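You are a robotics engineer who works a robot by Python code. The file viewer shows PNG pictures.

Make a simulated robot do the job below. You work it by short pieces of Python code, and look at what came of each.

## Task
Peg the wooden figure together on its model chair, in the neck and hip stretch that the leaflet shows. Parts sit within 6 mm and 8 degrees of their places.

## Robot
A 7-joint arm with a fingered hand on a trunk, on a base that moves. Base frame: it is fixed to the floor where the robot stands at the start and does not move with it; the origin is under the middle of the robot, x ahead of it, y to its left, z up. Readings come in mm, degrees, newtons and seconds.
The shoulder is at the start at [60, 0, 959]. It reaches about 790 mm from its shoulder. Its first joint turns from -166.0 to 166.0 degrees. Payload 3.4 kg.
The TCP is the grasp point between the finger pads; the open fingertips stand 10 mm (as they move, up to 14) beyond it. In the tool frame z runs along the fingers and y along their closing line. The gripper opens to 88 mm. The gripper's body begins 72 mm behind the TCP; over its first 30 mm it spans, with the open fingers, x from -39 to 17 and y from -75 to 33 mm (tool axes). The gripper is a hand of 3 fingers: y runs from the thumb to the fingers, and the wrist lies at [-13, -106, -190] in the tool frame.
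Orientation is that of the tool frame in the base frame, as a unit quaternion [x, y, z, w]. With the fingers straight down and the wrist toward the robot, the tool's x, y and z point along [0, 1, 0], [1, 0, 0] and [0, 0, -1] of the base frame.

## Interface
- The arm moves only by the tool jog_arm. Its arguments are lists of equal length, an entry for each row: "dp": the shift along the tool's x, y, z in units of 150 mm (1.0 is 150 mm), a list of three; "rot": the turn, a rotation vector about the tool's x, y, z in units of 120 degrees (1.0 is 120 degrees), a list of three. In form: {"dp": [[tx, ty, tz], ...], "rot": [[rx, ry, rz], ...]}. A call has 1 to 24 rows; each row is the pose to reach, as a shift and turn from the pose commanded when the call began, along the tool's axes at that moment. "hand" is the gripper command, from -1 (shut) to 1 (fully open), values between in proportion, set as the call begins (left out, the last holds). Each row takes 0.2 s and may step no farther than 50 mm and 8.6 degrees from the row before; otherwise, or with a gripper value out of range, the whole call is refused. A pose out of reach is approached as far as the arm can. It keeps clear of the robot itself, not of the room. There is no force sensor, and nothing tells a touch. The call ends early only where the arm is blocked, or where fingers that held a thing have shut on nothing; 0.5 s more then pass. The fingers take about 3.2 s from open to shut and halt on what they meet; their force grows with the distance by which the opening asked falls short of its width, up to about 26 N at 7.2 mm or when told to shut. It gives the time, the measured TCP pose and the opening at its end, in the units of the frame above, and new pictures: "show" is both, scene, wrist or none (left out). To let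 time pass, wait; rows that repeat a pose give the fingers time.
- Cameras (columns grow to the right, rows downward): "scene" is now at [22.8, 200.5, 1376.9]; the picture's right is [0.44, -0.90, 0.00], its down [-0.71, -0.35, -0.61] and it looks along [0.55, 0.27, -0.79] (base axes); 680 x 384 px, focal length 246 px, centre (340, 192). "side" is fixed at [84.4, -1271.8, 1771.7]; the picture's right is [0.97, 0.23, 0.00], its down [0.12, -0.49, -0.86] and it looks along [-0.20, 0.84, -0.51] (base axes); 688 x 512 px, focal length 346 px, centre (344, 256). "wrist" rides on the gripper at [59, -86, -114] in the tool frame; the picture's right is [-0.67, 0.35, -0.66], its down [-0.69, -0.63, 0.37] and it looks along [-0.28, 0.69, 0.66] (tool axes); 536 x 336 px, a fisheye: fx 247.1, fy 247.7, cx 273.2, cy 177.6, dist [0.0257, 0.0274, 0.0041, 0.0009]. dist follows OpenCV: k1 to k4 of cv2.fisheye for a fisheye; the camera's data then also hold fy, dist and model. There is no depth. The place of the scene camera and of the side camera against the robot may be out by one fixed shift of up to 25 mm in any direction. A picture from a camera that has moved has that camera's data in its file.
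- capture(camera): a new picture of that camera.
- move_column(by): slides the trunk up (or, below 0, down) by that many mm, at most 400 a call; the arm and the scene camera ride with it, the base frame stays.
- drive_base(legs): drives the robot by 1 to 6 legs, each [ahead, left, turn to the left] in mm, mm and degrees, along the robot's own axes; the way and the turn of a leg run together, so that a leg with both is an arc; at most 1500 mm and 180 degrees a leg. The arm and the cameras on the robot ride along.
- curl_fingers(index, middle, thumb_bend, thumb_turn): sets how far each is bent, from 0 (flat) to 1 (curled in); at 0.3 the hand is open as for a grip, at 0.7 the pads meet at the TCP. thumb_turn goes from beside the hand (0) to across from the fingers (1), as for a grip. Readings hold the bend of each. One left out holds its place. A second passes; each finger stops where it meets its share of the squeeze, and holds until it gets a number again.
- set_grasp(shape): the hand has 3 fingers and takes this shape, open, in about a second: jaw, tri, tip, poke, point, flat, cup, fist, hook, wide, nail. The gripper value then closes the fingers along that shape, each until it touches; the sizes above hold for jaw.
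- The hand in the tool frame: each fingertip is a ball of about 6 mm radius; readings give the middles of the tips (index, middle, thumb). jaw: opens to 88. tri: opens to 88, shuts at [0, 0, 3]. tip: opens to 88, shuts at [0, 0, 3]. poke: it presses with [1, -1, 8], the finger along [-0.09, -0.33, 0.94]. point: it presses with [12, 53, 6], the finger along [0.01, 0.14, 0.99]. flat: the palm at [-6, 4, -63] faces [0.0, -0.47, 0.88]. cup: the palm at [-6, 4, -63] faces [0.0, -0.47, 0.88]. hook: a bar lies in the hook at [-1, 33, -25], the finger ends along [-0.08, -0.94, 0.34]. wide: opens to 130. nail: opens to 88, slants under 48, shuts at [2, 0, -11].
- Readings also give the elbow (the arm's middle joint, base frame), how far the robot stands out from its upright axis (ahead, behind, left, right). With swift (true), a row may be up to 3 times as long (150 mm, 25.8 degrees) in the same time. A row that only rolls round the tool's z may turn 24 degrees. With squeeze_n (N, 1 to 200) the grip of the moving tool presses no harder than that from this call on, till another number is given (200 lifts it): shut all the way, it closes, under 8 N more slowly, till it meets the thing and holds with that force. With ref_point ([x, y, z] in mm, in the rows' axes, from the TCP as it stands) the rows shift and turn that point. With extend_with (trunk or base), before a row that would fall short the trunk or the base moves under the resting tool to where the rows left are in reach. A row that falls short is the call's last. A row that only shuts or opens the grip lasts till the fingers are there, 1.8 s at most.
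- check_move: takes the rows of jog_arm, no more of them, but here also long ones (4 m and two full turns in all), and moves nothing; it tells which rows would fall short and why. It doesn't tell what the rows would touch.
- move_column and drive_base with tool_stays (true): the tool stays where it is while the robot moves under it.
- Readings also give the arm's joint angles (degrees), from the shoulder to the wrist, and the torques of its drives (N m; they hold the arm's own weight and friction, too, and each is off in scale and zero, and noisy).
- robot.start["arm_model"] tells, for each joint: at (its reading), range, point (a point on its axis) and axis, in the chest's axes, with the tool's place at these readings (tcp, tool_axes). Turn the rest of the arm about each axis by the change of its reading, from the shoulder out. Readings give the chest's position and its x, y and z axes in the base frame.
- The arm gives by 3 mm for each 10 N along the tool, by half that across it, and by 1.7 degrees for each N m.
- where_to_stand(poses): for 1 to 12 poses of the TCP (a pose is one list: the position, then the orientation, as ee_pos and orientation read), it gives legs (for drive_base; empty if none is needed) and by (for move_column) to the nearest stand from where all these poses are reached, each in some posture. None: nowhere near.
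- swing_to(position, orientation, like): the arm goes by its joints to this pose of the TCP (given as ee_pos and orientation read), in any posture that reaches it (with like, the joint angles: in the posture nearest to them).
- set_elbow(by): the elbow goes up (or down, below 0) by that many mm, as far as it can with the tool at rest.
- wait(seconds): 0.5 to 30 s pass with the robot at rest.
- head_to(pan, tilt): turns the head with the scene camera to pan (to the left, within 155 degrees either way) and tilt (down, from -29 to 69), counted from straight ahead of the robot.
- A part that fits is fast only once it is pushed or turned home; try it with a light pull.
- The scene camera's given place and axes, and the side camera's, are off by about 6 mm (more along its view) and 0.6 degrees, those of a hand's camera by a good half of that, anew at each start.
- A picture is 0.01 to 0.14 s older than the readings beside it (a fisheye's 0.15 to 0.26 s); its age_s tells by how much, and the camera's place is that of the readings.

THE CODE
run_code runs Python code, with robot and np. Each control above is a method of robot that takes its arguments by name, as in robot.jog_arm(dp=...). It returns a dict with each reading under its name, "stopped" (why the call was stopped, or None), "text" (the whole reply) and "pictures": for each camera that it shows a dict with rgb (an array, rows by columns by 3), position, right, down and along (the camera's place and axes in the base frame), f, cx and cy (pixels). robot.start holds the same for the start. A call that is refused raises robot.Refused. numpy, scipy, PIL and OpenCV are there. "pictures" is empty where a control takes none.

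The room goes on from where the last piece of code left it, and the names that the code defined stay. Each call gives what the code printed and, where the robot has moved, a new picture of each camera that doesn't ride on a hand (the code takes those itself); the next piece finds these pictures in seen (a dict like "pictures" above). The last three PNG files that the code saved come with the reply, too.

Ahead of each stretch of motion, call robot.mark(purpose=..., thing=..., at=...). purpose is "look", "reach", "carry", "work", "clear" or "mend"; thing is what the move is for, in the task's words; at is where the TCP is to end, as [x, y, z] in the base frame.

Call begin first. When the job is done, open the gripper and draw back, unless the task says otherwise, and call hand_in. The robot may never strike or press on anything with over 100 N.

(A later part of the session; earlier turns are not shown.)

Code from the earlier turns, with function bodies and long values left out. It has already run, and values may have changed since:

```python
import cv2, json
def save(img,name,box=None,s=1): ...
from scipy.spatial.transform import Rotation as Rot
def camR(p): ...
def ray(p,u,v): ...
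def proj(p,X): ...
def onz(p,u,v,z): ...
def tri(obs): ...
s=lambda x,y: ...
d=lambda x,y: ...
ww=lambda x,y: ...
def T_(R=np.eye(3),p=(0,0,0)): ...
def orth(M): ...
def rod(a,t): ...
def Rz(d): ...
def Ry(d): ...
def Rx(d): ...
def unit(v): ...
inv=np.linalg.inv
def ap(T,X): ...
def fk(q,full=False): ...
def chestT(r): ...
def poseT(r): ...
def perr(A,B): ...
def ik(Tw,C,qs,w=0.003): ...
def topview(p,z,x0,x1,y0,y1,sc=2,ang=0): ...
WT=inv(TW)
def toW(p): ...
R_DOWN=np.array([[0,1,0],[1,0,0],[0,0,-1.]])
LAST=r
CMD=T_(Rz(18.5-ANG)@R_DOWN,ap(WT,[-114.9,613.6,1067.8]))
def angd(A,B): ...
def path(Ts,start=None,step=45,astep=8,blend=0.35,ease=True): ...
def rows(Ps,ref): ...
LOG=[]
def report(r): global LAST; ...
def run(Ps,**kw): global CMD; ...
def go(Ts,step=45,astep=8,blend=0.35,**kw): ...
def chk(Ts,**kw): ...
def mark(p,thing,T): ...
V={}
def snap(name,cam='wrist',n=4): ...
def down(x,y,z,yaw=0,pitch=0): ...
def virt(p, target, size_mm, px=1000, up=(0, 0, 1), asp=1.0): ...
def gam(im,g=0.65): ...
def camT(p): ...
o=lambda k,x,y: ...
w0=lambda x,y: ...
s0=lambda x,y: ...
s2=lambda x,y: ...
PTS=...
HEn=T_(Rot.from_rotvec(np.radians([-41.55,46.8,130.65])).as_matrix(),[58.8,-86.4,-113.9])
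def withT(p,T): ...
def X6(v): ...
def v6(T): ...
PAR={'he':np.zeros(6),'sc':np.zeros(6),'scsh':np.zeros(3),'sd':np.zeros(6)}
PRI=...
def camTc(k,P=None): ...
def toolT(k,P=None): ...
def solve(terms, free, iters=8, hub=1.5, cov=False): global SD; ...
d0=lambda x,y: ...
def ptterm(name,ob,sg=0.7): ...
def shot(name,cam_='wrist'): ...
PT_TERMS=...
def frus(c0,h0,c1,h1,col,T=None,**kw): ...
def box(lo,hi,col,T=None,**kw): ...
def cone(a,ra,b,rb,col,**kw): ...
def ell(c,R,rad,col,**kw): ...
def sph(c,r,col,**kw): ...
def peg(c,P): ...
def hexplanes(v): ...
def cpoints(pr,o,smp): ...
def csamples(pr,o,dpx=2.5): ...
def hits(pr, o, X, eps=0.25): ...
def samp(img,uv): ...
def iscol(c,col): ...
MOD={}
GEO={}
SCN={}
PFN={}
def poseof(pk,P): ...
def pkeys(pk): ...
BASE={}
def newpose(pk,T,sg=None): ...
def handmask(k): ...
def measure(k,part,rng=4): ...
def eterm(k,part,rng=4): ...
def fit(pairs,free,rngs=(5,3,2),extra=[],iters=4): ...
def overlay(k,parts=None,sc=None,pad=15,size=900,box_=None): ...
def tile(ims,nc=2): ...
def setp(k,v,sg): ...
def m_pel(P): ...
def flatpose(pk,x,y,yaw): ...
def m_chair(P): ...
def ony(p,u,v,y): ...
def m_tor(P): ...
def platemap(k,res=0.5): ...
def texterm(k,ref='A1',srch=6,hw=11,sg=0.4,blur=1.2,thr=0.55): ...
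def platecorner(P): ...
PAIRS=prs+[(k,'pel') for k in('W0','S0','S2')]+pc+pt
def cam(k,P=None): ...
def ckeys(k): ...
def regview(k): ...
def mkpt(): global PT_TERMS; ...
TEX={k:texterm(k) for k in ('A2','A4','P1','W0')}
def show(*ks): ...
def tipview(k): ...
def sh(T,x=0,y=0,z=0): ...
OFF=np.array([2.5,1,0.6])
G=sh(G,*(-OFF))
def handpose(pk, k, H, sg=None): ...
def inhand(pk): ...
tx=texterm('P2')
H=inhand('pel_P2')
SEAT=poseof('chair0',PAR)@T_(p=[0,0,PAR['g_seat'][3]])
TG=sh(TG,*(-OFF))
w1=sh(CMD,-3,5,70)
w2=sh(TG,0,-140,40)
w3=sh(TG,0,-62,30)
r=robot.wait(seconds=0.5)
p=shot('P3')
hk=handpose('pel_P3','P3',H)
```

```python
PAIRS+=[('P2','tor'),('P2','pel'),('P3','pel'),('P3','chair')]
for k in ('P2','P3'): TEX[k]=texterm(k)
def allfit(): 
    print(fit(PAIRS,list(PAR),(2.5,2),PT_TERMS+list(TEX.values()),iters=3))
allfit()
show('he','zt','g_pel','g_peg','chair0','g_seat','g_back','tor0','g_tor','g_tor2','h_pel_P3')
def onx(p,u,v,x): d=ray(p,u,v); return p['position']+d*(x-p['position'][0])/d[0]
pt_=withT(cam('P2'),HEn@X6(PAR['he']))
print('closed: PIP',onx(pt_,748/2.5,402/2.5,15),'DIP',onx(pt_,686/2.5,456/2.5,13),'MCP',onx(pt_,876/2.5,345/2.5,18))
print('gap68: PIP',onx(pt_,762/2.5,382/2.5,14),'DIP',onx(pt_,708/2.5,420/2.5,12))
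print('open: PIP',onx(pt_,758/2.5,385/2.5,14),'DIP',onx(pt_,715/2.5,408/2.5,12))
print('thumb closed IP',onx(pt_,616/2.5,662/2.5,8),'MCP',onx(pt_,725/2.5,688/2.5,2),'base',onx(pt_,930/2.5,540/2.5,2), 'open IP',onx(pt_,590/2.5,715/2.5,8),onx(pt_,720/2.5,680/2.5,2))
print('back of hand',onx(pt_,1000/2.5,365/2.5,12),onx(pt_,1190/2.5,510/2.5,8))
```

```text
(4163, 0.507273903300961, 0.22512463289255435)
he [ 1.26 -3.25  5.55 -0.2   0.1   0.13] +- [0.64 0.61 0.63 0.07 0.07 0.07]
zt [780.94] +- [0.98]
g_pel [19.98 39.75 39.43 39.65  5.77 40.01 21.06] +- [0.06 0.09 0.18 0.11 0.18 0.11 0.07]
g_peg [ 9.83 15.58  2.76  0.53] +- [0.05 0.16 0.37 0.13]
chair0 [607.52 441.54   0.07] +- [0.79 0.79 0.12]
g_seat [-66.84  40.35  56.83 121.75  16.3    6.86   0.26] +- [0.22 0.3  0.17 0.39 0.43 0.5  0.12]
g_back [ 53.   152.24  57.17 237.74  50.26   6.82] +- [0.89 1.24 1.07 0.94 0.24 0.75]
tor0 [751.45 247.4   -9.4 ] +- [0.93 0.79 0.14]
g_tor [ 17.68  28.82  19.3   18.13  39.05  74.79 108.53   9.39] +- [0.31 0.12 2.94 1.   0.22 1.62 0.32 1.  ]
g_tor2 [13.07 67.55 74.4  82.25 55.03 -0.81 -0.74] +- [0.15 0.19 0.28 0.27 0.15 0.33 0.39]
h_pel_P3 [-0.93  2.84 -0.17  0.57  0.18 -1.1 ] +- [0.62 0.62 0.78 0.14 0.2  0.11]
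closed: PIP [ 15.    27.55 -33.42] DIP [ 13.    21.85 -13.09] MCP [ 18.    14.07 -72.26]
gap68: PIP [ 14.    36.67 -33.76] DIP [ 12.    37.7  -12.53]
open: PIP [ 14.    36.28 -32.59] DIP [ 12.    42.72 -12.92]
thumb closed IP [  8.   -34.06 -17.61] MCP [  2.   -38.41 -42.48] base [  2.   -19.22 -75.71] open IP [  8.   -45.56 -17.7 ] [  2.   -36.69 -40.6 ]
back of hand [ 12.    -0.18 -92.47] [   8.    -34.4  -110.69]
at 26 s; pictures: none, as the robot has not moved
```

```python
def seatT(): return poseof('chair0',PAR)@T_(p=[0,0,PAR['g_seat'][3]])
def aim(k,part,goal):
    # command that takes the held part from where view k saw it to goal
    Tp=poseof(SCN[k][part],PAR); Tt=toolT(k); want=goal@inv(Tp)@Tt; C=V[k]['cmd']
    return T_(want[:3,:3]@Tt[:3,:3].T@C[:3,:3],C[:3,3]+want[:3,3]-Tt[:3,3])
def track(k,part,prev,static,wait=False,rngs=(5,3,2),H=None):
    if wait: report(robot.wait(seconds=0.5))
    shot(k); SCN[k]=dict(SCN[prev]); pk=part+'_'+k; SCN[k][part]=pk
    hk=handpose(pk,k,inv(toolT(prev))@poseof(SCN[prev][part],PAR) if H is None else H,[4,4,4,5,5,5])
    a=fit([(k,part)],[hk],rngs); sd=SD[hk]
    TEX[k]=texterm(k); b=fit([(k,n) for n in static],['v_'+k],(5,3,2),[TEX[k]])
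    print('part fit',a,'slip',PAR[hk],'sd',sd,'\nview fit',b,'tool err',perr(toolT(k),CMD),'sd',SD['v_'+k])
    return poseof(pk,PAR)
goal=sh(seatT(),z=19); T1=aim('P3','pel',goal)
go([sh(T1,0,-12,5),T1],step=20)
Tp=track('P4','pel','P3',['chair'])
print('rel',v6(inv(seatT())@Tp)); save(overlay('P4',size=1000),'a.png')
```

```text
t 27.3 stopped None pos [610.02 438.59 956.1 ] err [-0.49 -0.13  1.15 -0.14 -0.48 -0.27] gap 26.7 
 q [-161.5, -34.5, -113.5, 85.3, -64.7, 58.8, 58.8] tq [-0.56, 7.63, 2.24, -6.92, -1.16, -0.73, 0.0] 
 tips [[7.4, 19.3, 3.0], [-7.8, 19.3, 3.2], [2.0, -27.2, 3.0]] elbow [ 289.77  198.5  1167.1 ]
P4 tool err by camera [-0.13 -1.31  1.58 -0.15 -0.3  -0.22]
part fit (287, 0.6822510267936434, 0.42281036210175765) slip [-0.15 -0.44  0.16  0.23 -0.17  1.01] sd [0.05 0.06 0.14 0.11 0.15 0.07] 
view fit (201, 0.40747063279714435, 0.19843734959885995) tool err [-1.73 -4.18  0.75 -0.16 -0.08 -0.54] sd [0.21 0.3  0.15 0.09 0.06 0.03]
rel [-3.97 -4.17 20.4  -0.25 -0.22  0.58]
at 27 s; pictures: scene, side, a.png
```

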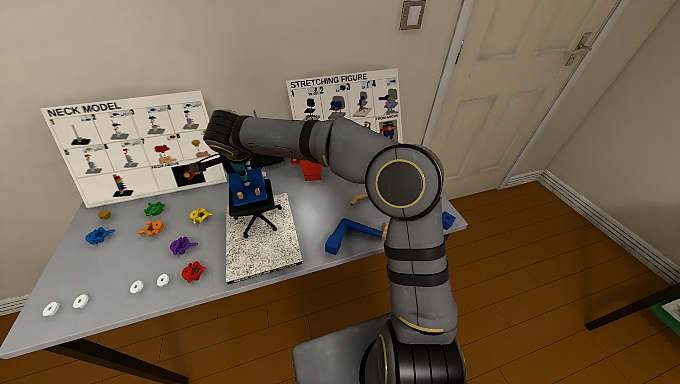

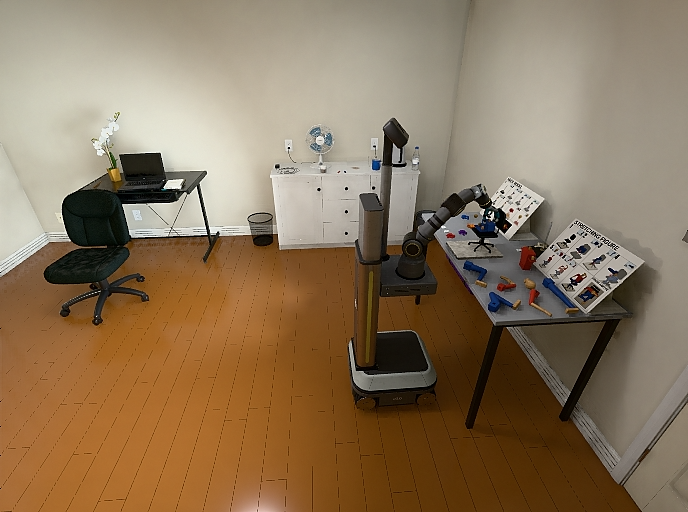

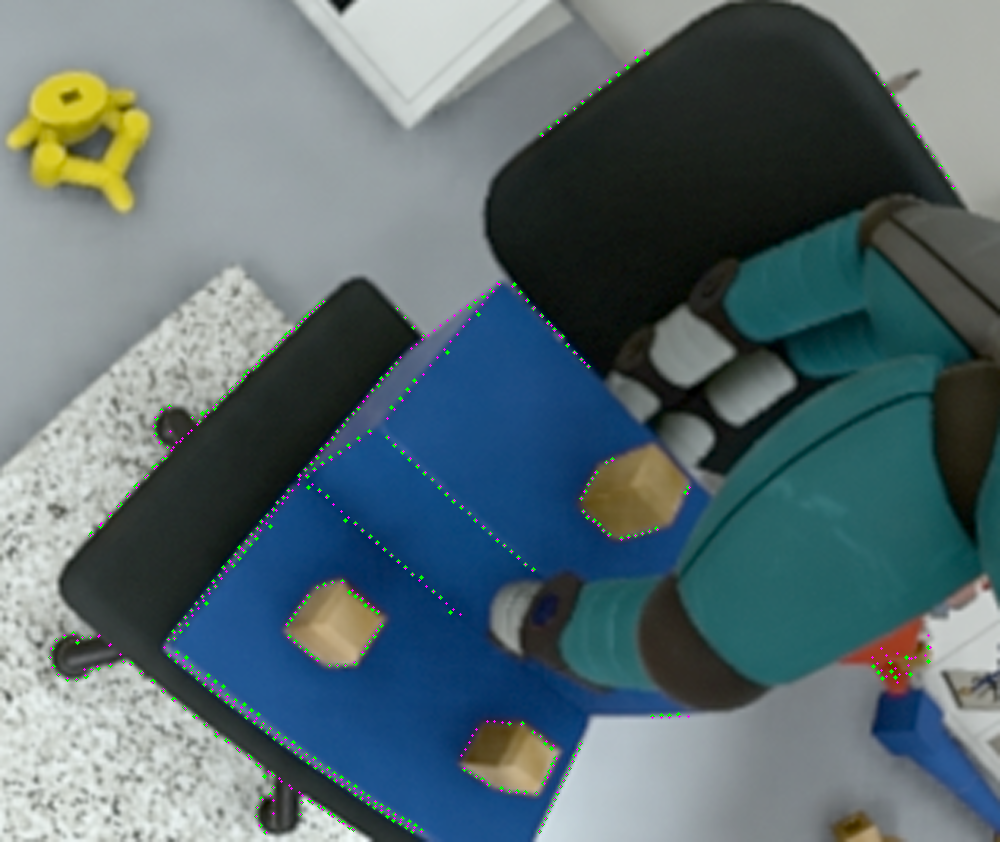

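```python
Tp=track('P5','pel','P4',['chair'],wait=True)
print('rel',v6(inv(seatT())@Tp))
sn=shot('SP5','scene')
def shift(a,b,box):
    x0,y0,x1,y1=box; f=lambda i:cv2.cvtColor(i,cv2.COLOR_RGB2GRAY).astype(np.float32)
    M=np.array([[1,0,x0],[0,1,y0]],np.float32)
    cc,M=cv2.findTransformECC(f(a)[y0:y1,x0:x1],f(b),M,cv2.MOTION_TRANSLATION,(3,50,1e-4),None,3); return M[:,2]-[x0,y0],round(cc,3)
print('plate',shift(V['S2']['rgb'],sn['rgb'],(222,240,306,288)),'vertebrae',shift(V['S2']['rgb'],sn['rgb'],(130,200,215,290)))
sd_=robot.capture(camera='side')['pictures']['side']
print('side plate',shift(V['D0']['rgb'],sd_['rgb'],(445,245,505,262)))
save(gam(sd_['rgb']),'a.png',(450,180,530,260),11)
```

```text
t 27.8 stopped None pos [610.09 438.79 956.  ] err [-0.43  0.06  1.05 -0.14 -0.48 -0.27] gap 26.7 
 q [-161.5, -34.4, -113.6, 85.4, -64.7, 58.7, 58.9] tq [-0.23, 7.43, 2.68, -7.27, -1.06, -0.68, 0.0] 
 tips [[7.4, 19.3, 3.0], [-7.8, 19.3, 3.2], [2.0, -27.2, 3.0]] elbow [ 288.12  198.92 1167.1 ]
P5 tool err by camera [-0.04 -1.1   1.49 -0.12 -0.39 -0.26]
part fit (277, 0.6933961820281043, 0.39811583021208785) slip [-0.06 -0.07 -0.14 -0.1   0.11 -0.12] sd [0.05 0.07 0.14 0.11 0.15 0.08] 
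view fit (195, 0.39678782437618854, 0.1648607641475335) tool err [-1.37 -1.7   0.16 -0.03 -0.4  -0.79] sd [0.22 0.3  0.16 0.09 0.06 0.03]
rel [-3.48 -1.67 19.65 -0.22 -0.43  0.21]
plate (array([-0.48, -0.19]), 0.984) vertebrae (array([-0.24,  0.13]), 0.97)
side plate (array([ 0.17, -0.06]), 0.944)
at 28 s; pictures: scene, side, a.png
```

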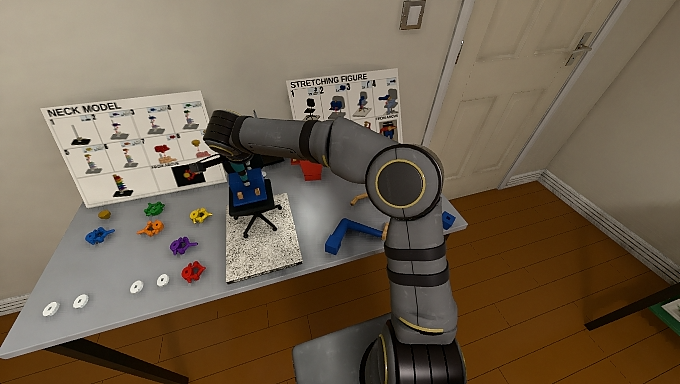

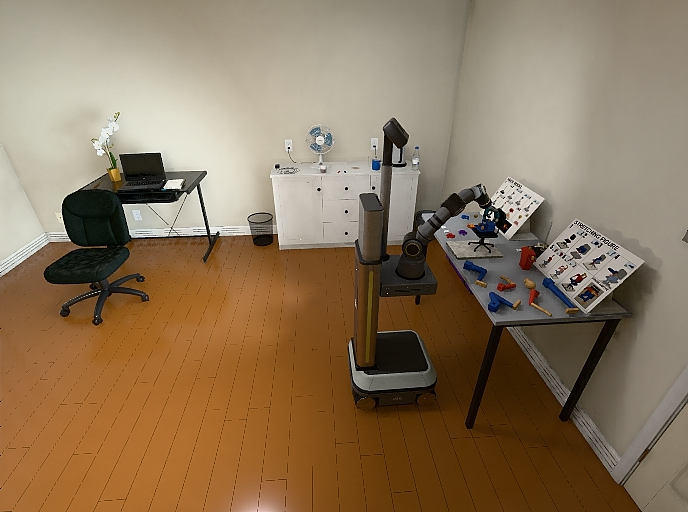

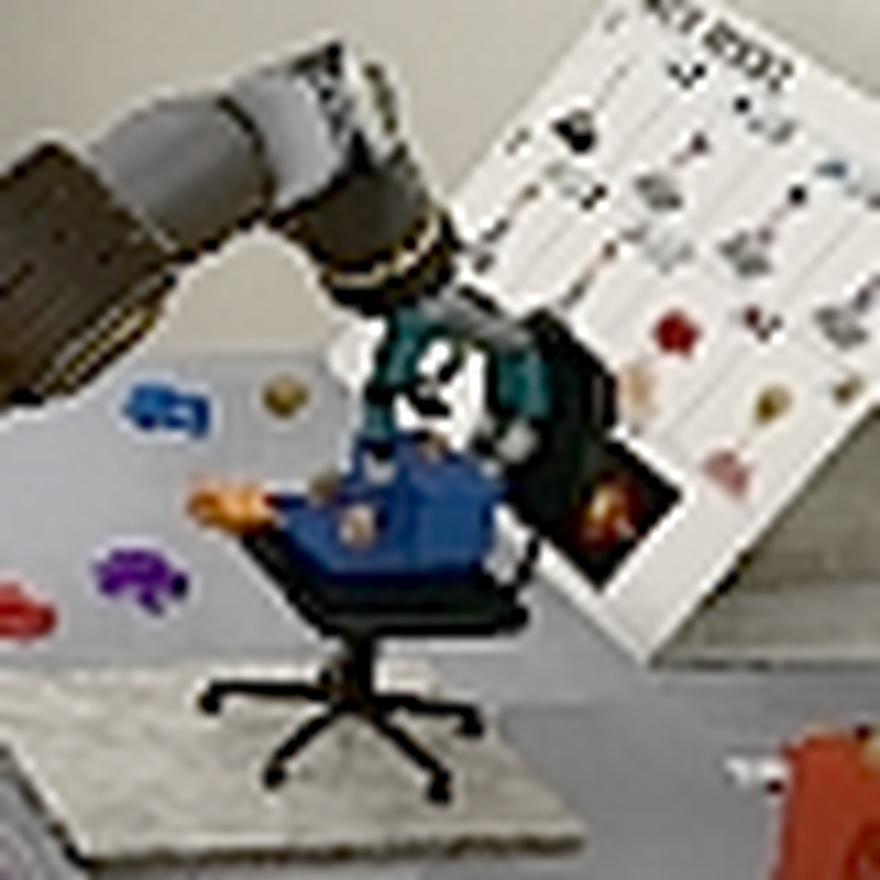

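```python
goal=sh(seatT(),z=18.5)@T_(Ry(-5)); T1=sh(aim('P5','pel',goal),-2,0,1)
go([T1],astep=2.5)
Tp=track('P6','pel','P5',['chair'],wait=True)
print('rel',v6(inv(seatT())@Tp))
```

```text
t 28.8 stopped None pos [611.32 441.01 954.2 ] err [ 1.97  0.76 -0.89 -0.12  0.38 -0.25] gap 26.9 
 q [-159.3, -33.3, -111.6, 89.4, -69.8, 56.1, 64.2] tq [-0.18, 7.45, 3.03, -6.22, -0.49, -0.23, -0.01] 
 tips [[7.4, 19.3, 3.0], [-7.8, 19.3, 3.2], [2.0, -27.2, 3.0]] elbow [ 284.1   196.21 1171.1 ]
t 29.3 stopped None pos [611.2  440.95 954.5 ] err [ 1.85  0.7  -0.59 -0.14  0.22 -0.25] gap 26.9 
 q [-159.3, -33.1, -111.6, 89.7, -69.9, 56.0, 64.4] tq [0.03, 7.09, 2.67, -6.26, -0.58, -0.24, 0.0] 
 tips [[7.0, 18.9, 4.4], [-7.8, 19.3, 3.2], [2.0, -27.2, 3.0]] elbow [ 282.18  195.78 1168.9 ]
P6 tool err by camera [ 1.88  1.13  0.45 -0.08  0.09 -0.12]
part fit (273, 0.8176973347231572, 0.4376361636529788) slip [ 0.06  0.03 -0.15  0.12  0.14  0.24] sd [0.05 0.08 0.14 0.12 0.15 0.09] 
view fit (178, 0.45303697334899506, 0.2018908708591901) tool err [ 1.07 -1.31 -0.03  0.07  0.34 -0.67] sd [0.22 0.29 0.16 0.09 0.06 0.04]
rel [ 0.09  0.44 19.2   0.16 -4.13  0.37]
at 29 s; pictures: scene, side
```

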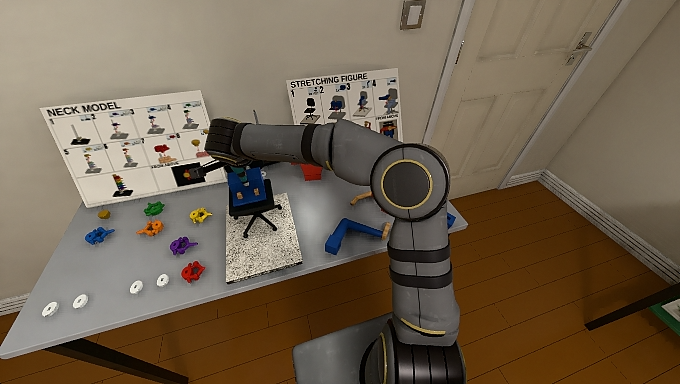

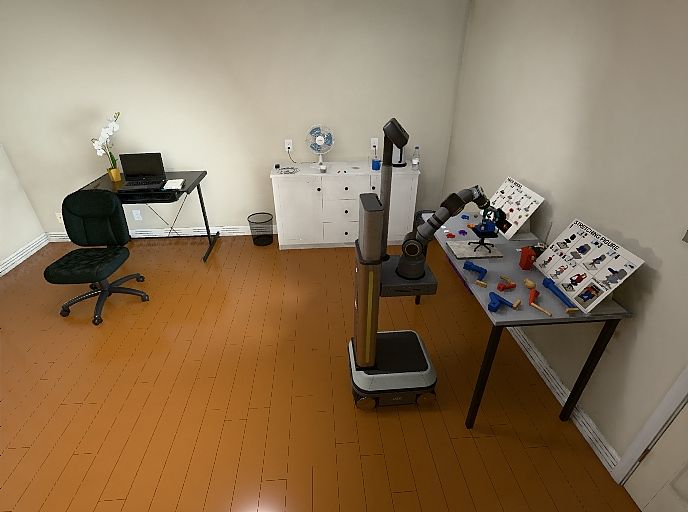

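```python
def jac(r,pt=None):
    q=np.array(r['joint angles']); C=WT@chestT(r); T=C@fk(q); loc=np.zeros(3) if pt is None else ap(inv(T),pt); J=[]
    for i in range(7):
        d=q.copy(); d[i]+=.01; J.append((ap(C@fk(d),loc)-ap(T,loc))/1000/np.radians(.01))
    return np.array(J)
def tare():
    global TQ0; TQ0=np.mean([l[1]['joint torques'] for l in LOG[-2:]],0)
def force(pt=None):
    w=1/np.array([.4,.5,.3,.35,.08,.08,.05]); J=jac(LAST,pt); d=np.array(LAST['joint torques'])-TQ0
    return -np.linalg.lstsq(J*w[:,None],d*w,rcond=None)[0]
tare()
mark('work','pelvis',sh(CMD,0,0,-20))
go([sh(CMD,0.2,-0.3,-12)],step=3)
print('F',force())
Tp=track('P7','pel','P6',['chair'])
print('rel',v6(inv(seatT())@Tp))
```

```text
t 30.5 stopped None pos [610.94 441.14 945.3 ] err [ 1.39  1.19  2.21 -0.18 -0.11 -0.25] gap 26.9 
 q [-159.4, -33.3, -112.5, 91.5, -71.5, 54.5, 66.5] tq [-0.28, 6.09, 2.3, -4.87, -0.49, -0.07, -0.04] 
 tips [[6.5, 18.5, 2.7], [-7.8, 19.3, 3.2], [2.0, -27.2, 3.0]] elbow [ 285.75  198.73 1169.6 ]
F [-0.57  0.13  2.83]
P7 tool err by camera [ 1.8   0.37  1.21 -0.18 -0.18 -0.3 ]
part fit (302, 0.8077527694560112, 0.5091992480005278) slip [ 0.14  0.72  0.18  1.36 -0.15  1.  ] sd [0.05 0.06 0.13 0.1  0.15 0.07] 
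view fit (193, 0.42573350428863904, 0.16585383414809712) tool err [ 0.53 -1.6   2.39 -0.14 -0.08 -0.73] sd [0.2  0.26 0.12 0.08 0.06 0.04]
rel [ 0.11  0.45  9.77  1.26 -4.68  1.37]
at 30 s; pictures: scene, side
```

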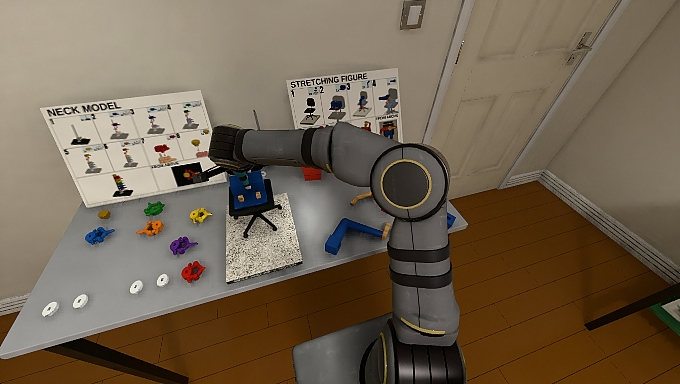

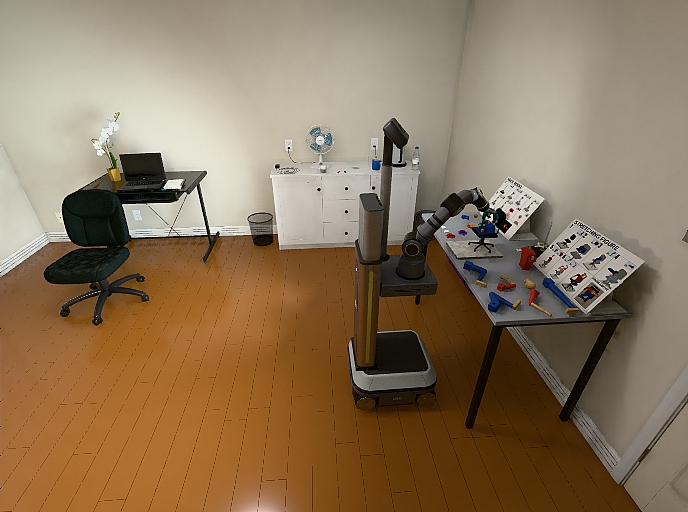

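```python
def about(T,pt,R): return T_(R,np.asarray(pt)-R@pt)@T
pv=seatT()[:3,3]+[0,0,10]
T1=sh(about(CMD,pv,Ry(2.5)),0,0,-3); T2=sh(about(CMD,pv,Ry(3.5)),0,0,-11)
go([T1,T2],step=3,astep=1.5)
print('F',force())
Tp=track('P8','pel','P7',['chair'])
print('rel',v6(inv(seatT())@Tp)); save(overlay('P8',size=1000),'a.png')
```

```text
t 31.9 stopped None pos [611.14 440.76 939.4 ] err [-0.26  0.81  7.49  0.14 -1.77 -0.19] gap 26.4 
 q [-160.4, -35.5, -112.8, 89.4, -70.7, 55.8, 64.7] tq [0.07, 2.34, -0.25, -1.33, 0.67, 0.03, -0.13] 
 tips [[7.4, 18.4, 3.6], [-7.8, 19.3, 3.2], [2.0, -27.2, 3.0]] elbow [ 291.42  195.14 1161.5 ]
F [-1.88 -1.8  15.22]
P8 tool err by camera [-0.56  0.01  6.98  0.15 -1.81 -0.29]
part fit (291, 0.8345734813417272, 0.4526703018725946) slip [ 0.82 -0.55  0.32 -1.4  -0.82 -0.87] sd [0.05 0.06 0.14 0.11 0.15 0.07] 
view fit (202, 0.43152725184671903, 0.18348347810431148) tool err [-0.81 -1.42  7.41  0.17 -1.63 -0.62] sd [0.2  0.26 0.11 0.08 0.06 0.03]
rel [ 0.31  0.29  4.08  0.27 -3.56  0.53]
at 32 s; pictures: scene, side, a.png
```

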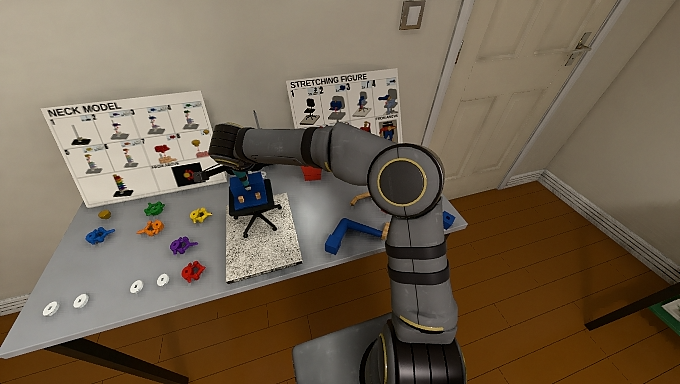

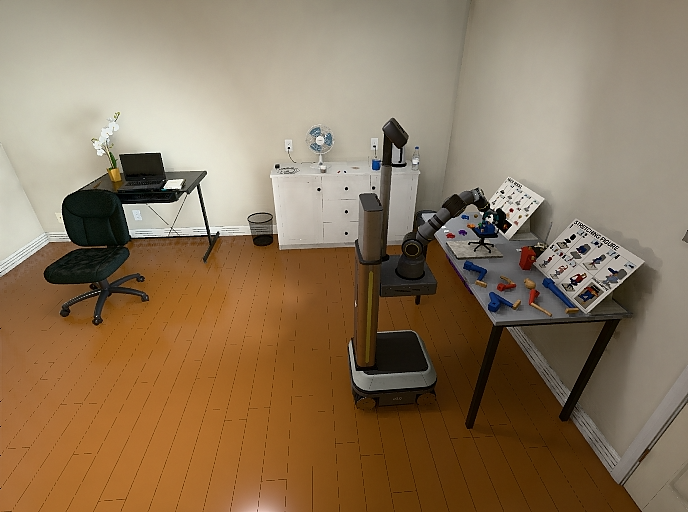

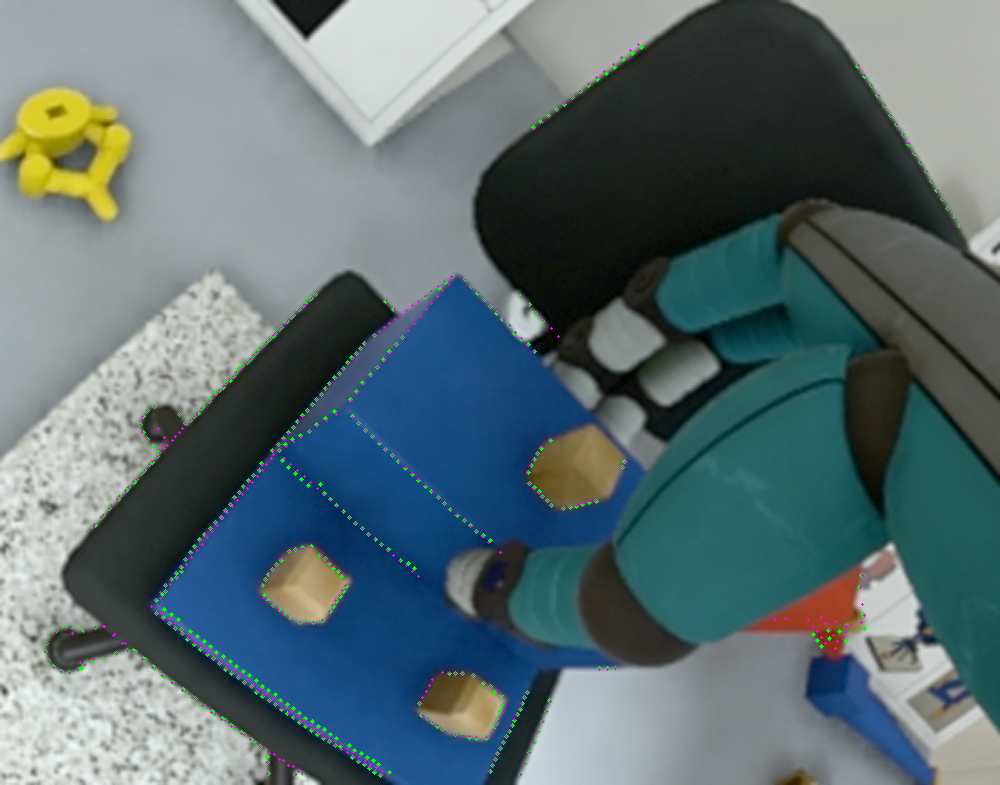

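```python
pv=ap(seatT(),[-58,0,0])
go([about(CMD,pv,Ry(3.6))],step=2,astep=1.3)
print('F',force())
Tp=track('P9','pel','P8',['chair'])
print('rel',v6(inv(seatT())@Tp))
```

```text
t 33.2 stopped None pos [613.56 441.45 936.2 ] err [ 0.45  1.5   8.24  0.02 -3.14 -0.22] gap 24.9 
 q [-161.9, -37.9, -113.1, 86.3, -69.3, 58.2, 62.1] tq [1.05, 0.93, -1.45, -1.68, 1.1, 0.21, -0.1] 
 tips [[6.7, 21.2, 4.0], [-8.6, 19.4, 5.7], [0.9, -24.8, 2.6]] elbow [ 300.29  194.3  1154.  ]
F [-1.65 -1.71 18.33]
P9 tool err by camera [-0.54  2.2   9.06 -0.07 -3.02 -0.3 ]
part fit (292, 0.7979732746876389, 0.46443925354694454) slip [ 0.59 -0.88 -0.14 -0.08  1.45  0.25] sd [0.05 0.06 0.14 0.11 0.15 0.07] 
view fit (212, 0.49869366015480854, 0.17369020228830964) tool err [-2.56 -0.03  7.72  0.16 -3.2  -1.17] sd [0.19 0.24 0.11 0.08 0.05 0.03]
rel [-0.25  0.86  0.44  0.22 -0.09  0.23]
at 33 s; pictures: scene, side
```

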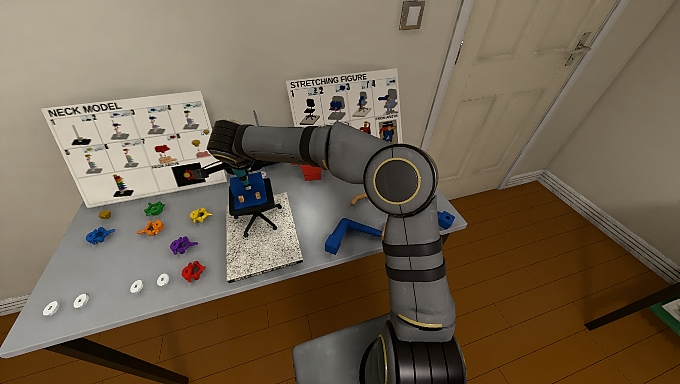

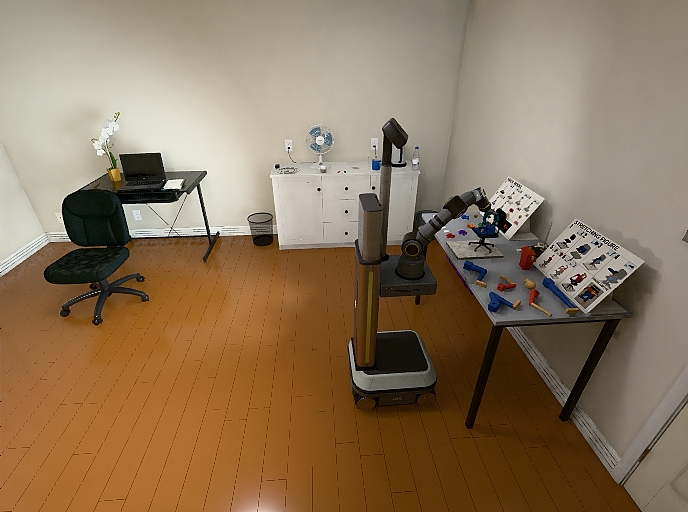

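```python
def neutral(free):
    e=perr(WT@poseT(LAST),CMD); p=toW(robot.capture(camera='wrist')['pictures']['wrist']); e=(e+perr(camT(p)@inv(HEn),CMD))/2-free
    return T_(Rot.from_rotvec(np.radians(e[3:])).as_matrix()@CMD[:3,:3],CMD[:3,3]+e[:3])
def freeoff(k): return (perr(V[k]['meas'],V[k]['cmd'])+perr(V[k]['T0']@inv(HEn),V[k]['cmd']))/2
N=neutral(freeoff('P6'))
go([N,sh(N,0,0,3)],step=4,astep=1.5)
print('F',force())
Tp=track('P10','pel','P9',['chair'])
print('rel',v6(inv(seatT())@Tp))
```

```text
t 34.5 stopped None pos [612.99 441.64 937.  ] err [ 1.79  0.75 -2.68 -0.12 -0.39 -0.31] gap 24.8 
 q [-161.0, -36.8, -112.6, 87.7, -69.5, 57.5, 63.1] tq [0.38, 8.65, 3.96, -8.67, -1.22, -0.48, 0.0] 
 tips [[6.7, 21.2, 4.0], [-8.6, 19.4, 5.7], [1.6, -25.5, 3.1]] elbow [ 296.73  197.95 1157.4 ]
F [-1.09  0.62 -5.73]
P10 tool err by camera [ 1.36  1.98 -2.44 -0.03 -0.43 -0.34]
part fit (293, 0.7851815989503512, 0.4773623978691391) slip [-0.33 -0.03 -0.62  0.09  0.47  0.29] sd [0.05 0.06 0.14 0.11 0.15 0.07] 
view fit (212, 0.5108332655869524, 0.2299435443351605) tool err [-0.6  -0.92 -3.43  0.08 -0.46 -1.32] sd [0.19 0.25 0.11 0.08 0.05 0.03]
rel [-0.24  0.86  0.35  0.27 -0.12  0.3 ]
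at 35 s; pictures: scene, side
```

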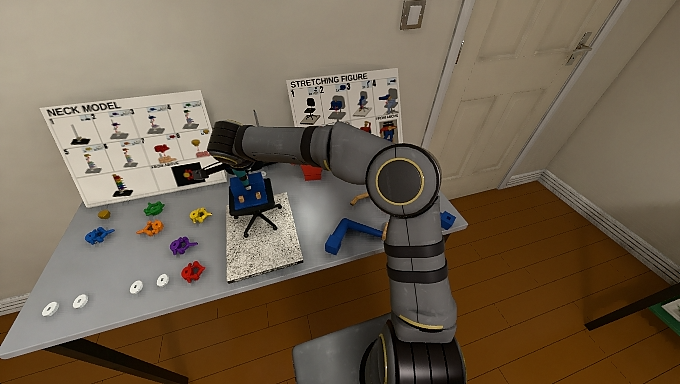

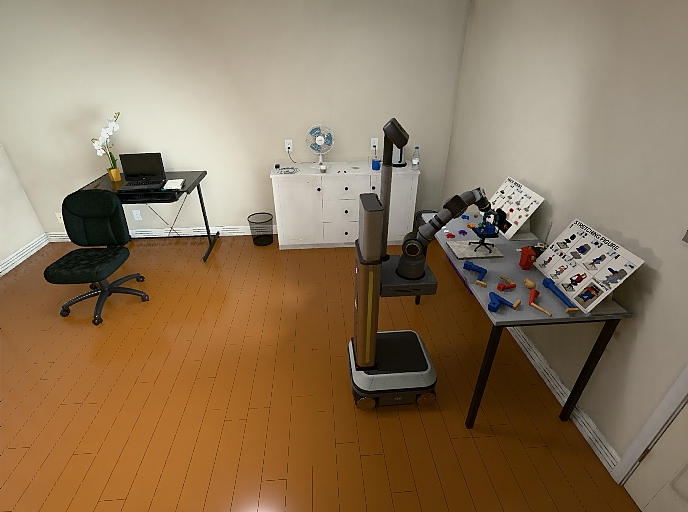

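```python
def tr(*obs): 
    X,e=tri([(cam(p['name']),u,v) for p,u,v in obs]); return X,np.abs(e).max()
Q={
'legL knee':tr(o('A2',292,660),o('A4',238,398),s0(678,625),s2(703,730),d0(372,555),w0(755,712)),
'legL ankle':tr(s0(820,748),s2(845,778),d0(344,597)),
'legL toe':tr(s0(886,710),s2(872,737),d0(378,628)),
'legL top c1':tr(o('A4',186,177),s0(575,652),w0(680,694)),
'legL top c2':tr(o('A4',214,240),o('A2',81,658),s0(575,652),w0(680,694)),
'legL top c3':tr(o('A4',142,259),o('A2',109,765)),
'legR knee':tr(o('A2b',203,760),s0(1018,735),s2(966,720),d0(408,672)),
'legR ankle':tr(o('A2b',492,718),s0(1165,680),s2(1028,650),d0(508,728)),
'legR toe':tr(o('A2b',500,608),s0(1132,612),s2(990,608),d0(545,707)),
'legR hole':tr(s0(1220,800),s2(1115,711),d0(419,718)),
'armL elbow':tr(o('A2b',255,313),o('A4',400,768),o('A2',620,637),s0(890,535),s2(810,612)),
'armL wrist':tr(o('A2b',135,250),o('A4',397,625),o('A2',527,585),o('P1',672,785)),
'armL hole':tr(o('A2b',166,529),d0(440,640),s0(935,652)),
'armL block':tr(o('A2b',170,492),o('A4',192,785),s0(925,630),s2(867,668),d0(455,637)),
'armR block':tr(o('A2b',482,335),o('P1',883,730),s0(1018,480),s2(871,542),d0(630,668),o('A1',883,732)),
'armR sh':tr(o('A2b',496,337),o('P1',913,750),s0(1040,468),s2(885,535),d0(612,655)),
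'armR elbow':tr(o('A2b',533,497),o('P1',910,818),s0(1118,555),s2(955,574),d0(604,715),o('A2',789,738)),
'armR wrist':tr(o('A2b',648,502),o('P1',952,780),s0(1212,523),d0(680,757)),
'armR tip':tr(o('A2b',685,508),o('P1',964,771),s0(1240,520),s2(1012,527),d0(704,774),o('A2',862,722)),
'neck':tr(o('A2b',319,177),o('A2',642,505),s0(863,443),s2(758,554),w0(918,606)),
'head':tr(*PTS['head']),
}
for k,v in Q.items(): print(k,v)
print([onz(cam('A4'),u/2.5,v/2.5,817) for u,v in [(186,177),(214,240),(142,259),(116,190)]])
print('table edge',[onz(cam('A4'),u/2.5,v/2.5,781) for u,v in [(300,3),(112,192),(2,335)]],[onz(cam('A2b'),u/2.5,v/2.5,781) for u,v in [(622,835),(675,605)]])
save(tile([gam(virt(cam(k),c,sz,600)['rgb']) for k,c,sz in [('A2b',[671,66,803],100),('A2',[671,66,803],100),('D0',[671,66,803],100),('A2b',[660,-40,795],180),('P1',[660,-40,795],180),('P2',[660,-40,795],180)]],3),'a.png')
save(tile([gam(virt(cam(k),[480,-50,800],220,700)['rgb']) for k in ('S0','S1','S2','D0')],2),'b.png')
```

```text
legL knee (array([510.35, 201.89, 796.94]), np.float64(1.8))
legL ankle (array([439.41, 117.62, 803.59]), np.float64(1.7))
legL toe (array([468.43,  81.6 , 795.39]), np.float64(0.5))
legL top c1 (array([452.42, 260.68, 832.72]), np.float64(3.2))
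legL top c2 (array([469.79, 257.19, 813.3 ]), np.float64(1.0))
legL top c3 (array([448.68, 233.35, 811.2 ]), np.float64(0.8))
legR knee (array([462.96,   8.44, 796.74]), np.float64(0.3))
legR ankle (array([515.48, -77.22, 794.74]), np.float64(1.2))
legR toe (array([554.73, -61.68, 805.21]), np.float64(1.7))
legR hole (array([424.77, -85.66, 818.9 ]), np.float64(0.4))
armL elbow (array([606.94,  76.11, 791.06]), np.float64(1.1))
armL wrist (array([600.27, 132.17, 789.91]), np.float64(1.1))
armL hole (array([516.42,  53.09, 796.79]), np.float64(3.1))
armL block (array([531.17,  58.12, 796.49]), np.float64(1.0))
armR block (array([660.77,  -6.25, 801.28]), np.float64(2.1))
armR sh (array([645.6 ,  -8.92, 821.42]), np.float64(1.3))
armR elbow (array([611.92, -62.75, 791.5 ]), np.float64(1.4))
armR wrist (array([ 646.4 , -123.01,  791.15]), np.float64(2.5))
armR tip (array([ 656.07, -144.47,  789.49]), np.float64(0.6))
neck (array([677.38,  96.96, 800.38]), np.float64(0.7))
head (array([672.99,  59.35, 805.61]), np.float64(1.4))
[array([443.23, 278.87, 817.  ]), array([470.58, 253.67, 817.  ]), array([450.  , 228.81, 817.  ]), array([422.76, 254.49, 817.  ])]
table edge [array([399.9 , 524.77, 781.  ]), array([405.78, 283.42, 781.  ]), array([406.52, 193.05, 781.  ])] [array([ 490.04, -158.96,  781.  ]), array([ 605.82, -157.91,  781.  ])]
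at 35 s; pictures: a.png, b.png
```

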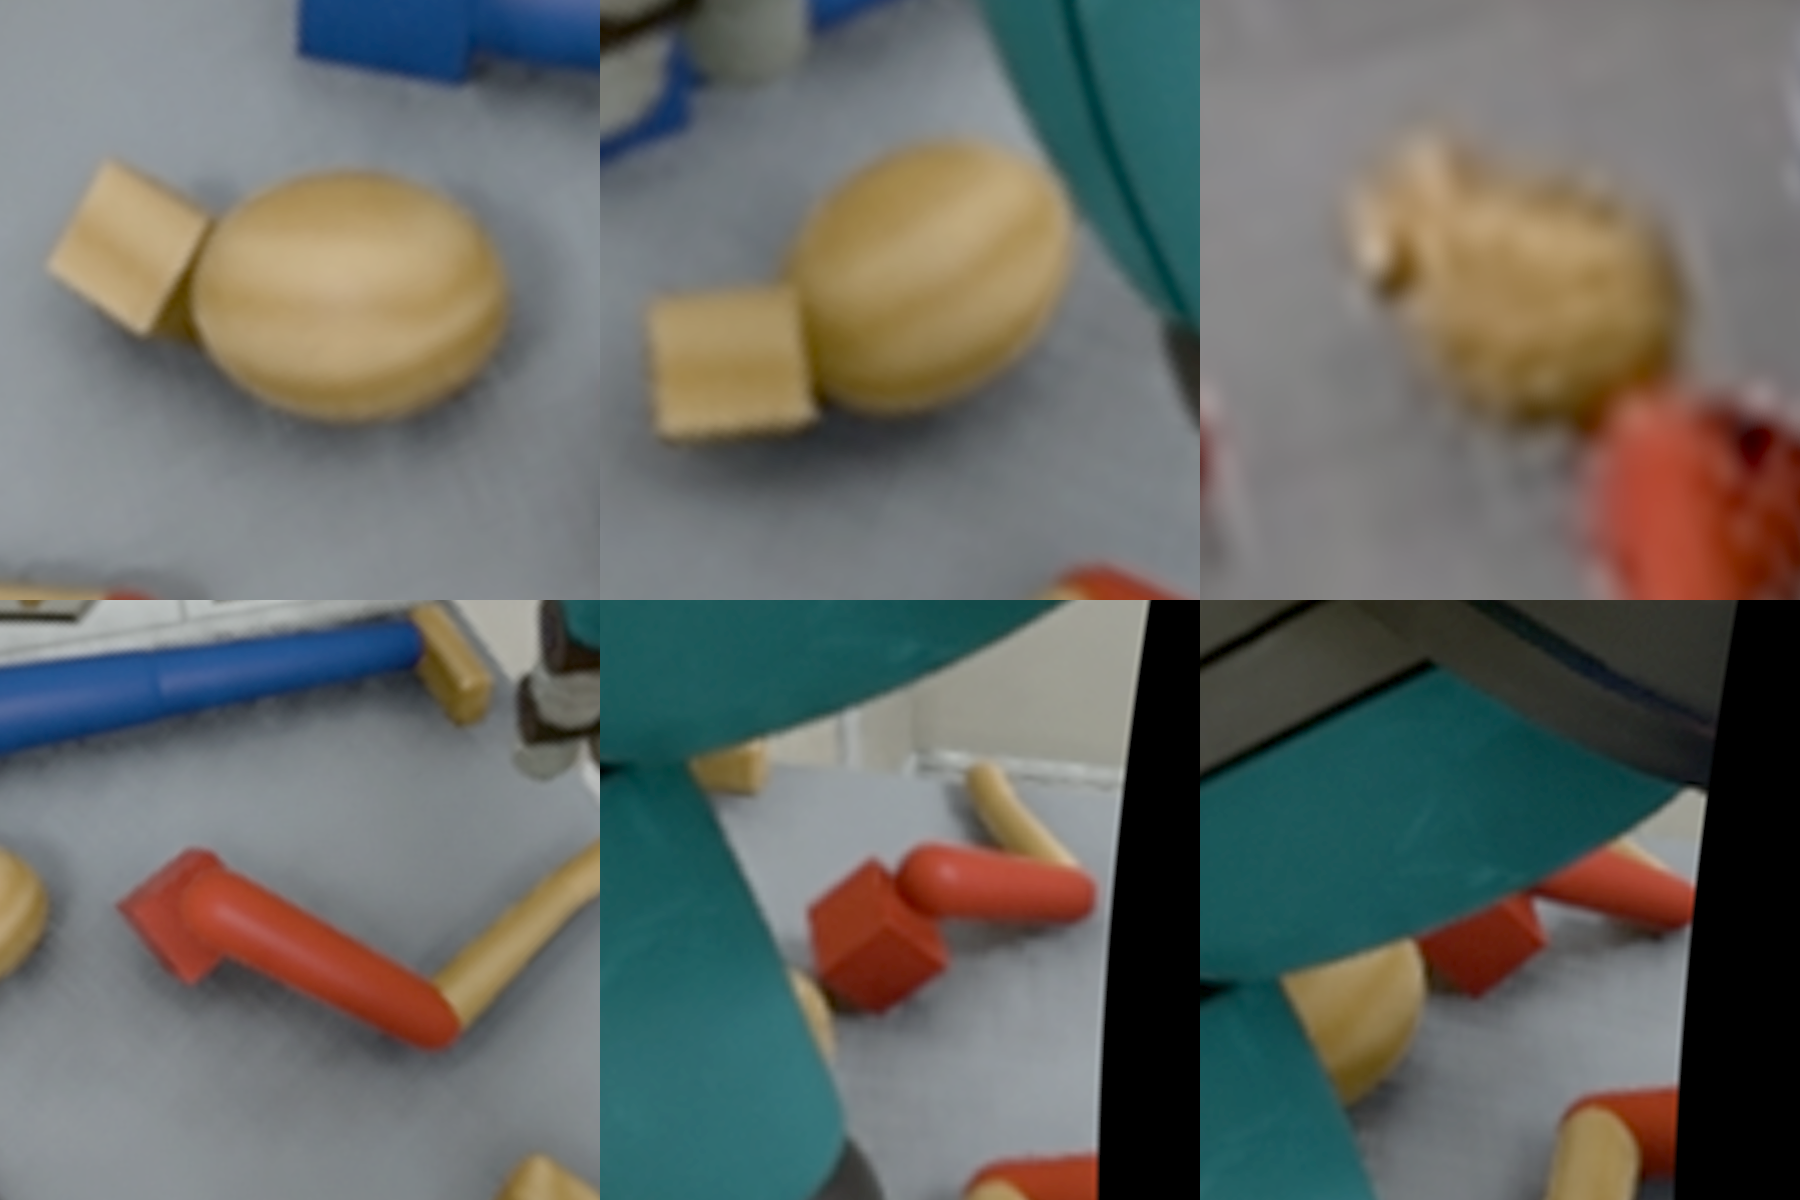

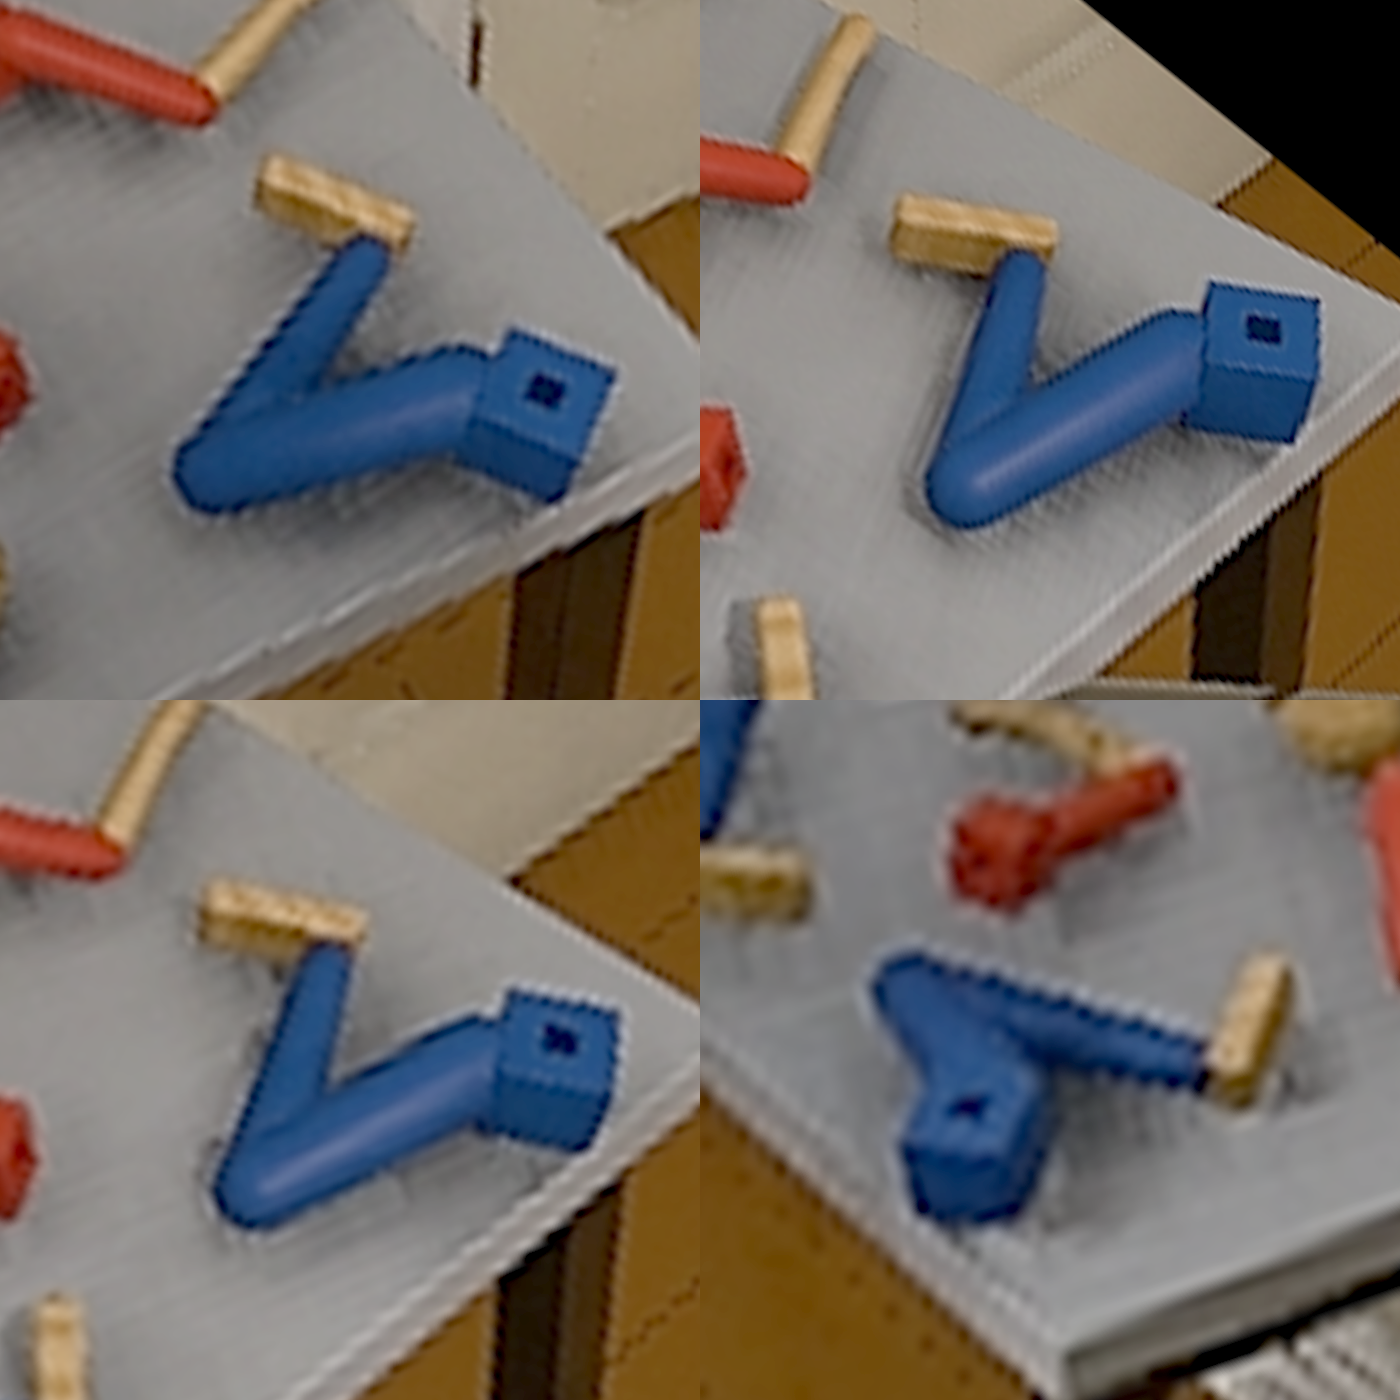

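```python
def frame(x=None,y=None,z=None,p=(0,0,0)):
    if y is None: z=unit(z); y=unit(np.cross(z,x)); x=np.cross(y,z)
    elif x is None: z=unit(z); x=unit(np.cross(y,z)); y=np.cross(z,x)
    else: y=unit(y); z=unit(np.cross(x,y)); x=np.cross(y,z)
    return T_(np.array([x,y,z]).T,p)
setp('g_hip',[18.5,18,32],[1.5,1.5,2]); setp('g_foot',[28,11,6],[2,2,1.5]); setp('g_hole',[5.7],[.7])
def hole(P): w=P['g_hole'][0]; return box([-w,-w,-.02],[w,w,0],'any',hole=True,skip=[4,5,6,7,8,9,10,11])
setp('g_legL',[-22,16,16,-81,16,13,13,-84,-92,8.5,-104,-104],[2,2,1.5,4,3,2,2,5,4,2,6,5])
def m_legL(P):
    a,w,h=P['g_hip']; x0,z0,r0,xk,zk,rk,rs,xa,za,ra,xf,zf=P['g_legL']; f=P['g_foot']; c=np.array([xf,0,zf])
    return [box([-a,-w,0],[a,w,h],'blue'),cone([x0,0,z0],r0,[xk,0,zk],rk,'blue'),sph([xk,0,zk],rk,'blue'),cone([xk,0,zk],rs,[xa,0,za],ra,'blue'),box(c-f,c+f,'wood',sil=True,sg=2),hole(P)]
MOD['legL']=m_legL; GEO['legL']=['g_hip','g_legL','g_foot','g_hole']
newpose('legL0',frame(x=[-.735,.678,0],z=[.66,.75,0],p=[436.4,241.7,799]))
setp('g_legR',[-26,0,17,16, -73,63,39,13,13, -76,-38,42,8.5],[3,2,3,1.5,5,5,5,2,2,5,5,5,2]); setp('g_footR',[-95,-50,42,0,0,0],[6,6,6,8,8,8])
def m_legR(P):
    a,w,h=P['g_hip']; g=P['g_legR']; f=P['g_foot'][[0,2,1]]
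    return [box([-a,-w,0],[a,w,h],'blue'),cone(g[:3],g[3],g[4:7],g[7],'blue'),sph(g[4:7],g[7],'blue'),cone(g[4:7],g[8],g[9:12],g[12],'blue'),box(-f,f,'wood',X6(P['g_footR']),sil=True,sg=2),sph(g[:3],g[3],'blue',sg=2),hole(P)]
MOD['legR']=m_legR; GEO['legR']=['g_hip','g_legR','g_foot','g_footR','g_hole']
newpose('legR0',frame(x=[-.85,-.48,-.22],z=[.2,.11,-.97],p=[424.8,-85.7,818.9]))
for k in SCN: SCN[k].update(legL='legL0',legR='legR0')
pl=[(k,'legL') for k in ('A1','A2','A4','W0','S0','S1','S2','D0','SA3')]; pr_=[(k,'legR') for k in ('A2b','S0','S1','S2','D0')]
for k in ('S1','SA3'): fit([(k,'chair'),(k,'pel'),(k,'tor')],['v_'+k],(2,2))
print(fit(pl,['legL0','g_legL'],(6,4,3))); print(fit(pl,['legL0','g_legL','g_hip','g_foot'],(3,2,2)))
print(fit(pr_,['legR0'],(4,3))); print(fit(pr_,['legR0','g_legR','g_footR'],(4,3,2,2)))
show('g_hip','g_foot','g_legL','g_legR','g_footR'); print(poseof('legL0',PAR)); print(poseof('legR0',PAR))
save(tile([overlay(k,['legL'],size=600,pad=6) for k in ('A2','A4','S0')]+[overlay(k,['legR'],size=600,pad=6) for k in ('A2b','S0','D0')],3),'a.png')
```

```text
(690, 0.9537440725247154, 0.3841329501689873)
(673, 0.6058416879104549, 0.2690064083309881)
(324, 1.055984570364307, 0.6981406797640541)
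(334, 0.4682339345905228, 0.23887608897360943)
g_hip [17.55 16.62 32.87] +- None
g_foot [26.34  9.6   5.87] +- None
g_legL [ -21.99   16.87   15.62  -85.07   15.6    13.64   12.79  -87.62  -92.04    9.2  -104.7  -104.24] +- None
g_legR [-22.84   2.83  16.54  16.08 -79.68  55.25  30.92  13.79  12.97 -74.75 -38.23  38.83   8.57] +- [1.48 1.4  1.22 0.44 1.29 1.79 2.23 0.17 0.18 1.15 4.95 2.16 0.29]
g_footR [-91.58 -55.35  42.25  -1.95  -3.73  -3.1 ] +- [1.58 2.13 2.57 1.99 3.44 1.99]
[[ -0.77   0.04   0.63 434.86]
 [  0.63  -0.04   0.77 244.52]
 [  0.05   1.     0.01 798.37]
 [  0.     0.     0.     1.  ]]
[[ -0.8   -0.57   0.19 423.91]
 [ -0.58   0.82   0.02 -85.18]
 [ -0.17  -0.1   -0.98 817.97]
 [  0.     0.     0.     1.  ]]
at 35 s; pictures: a.png
```

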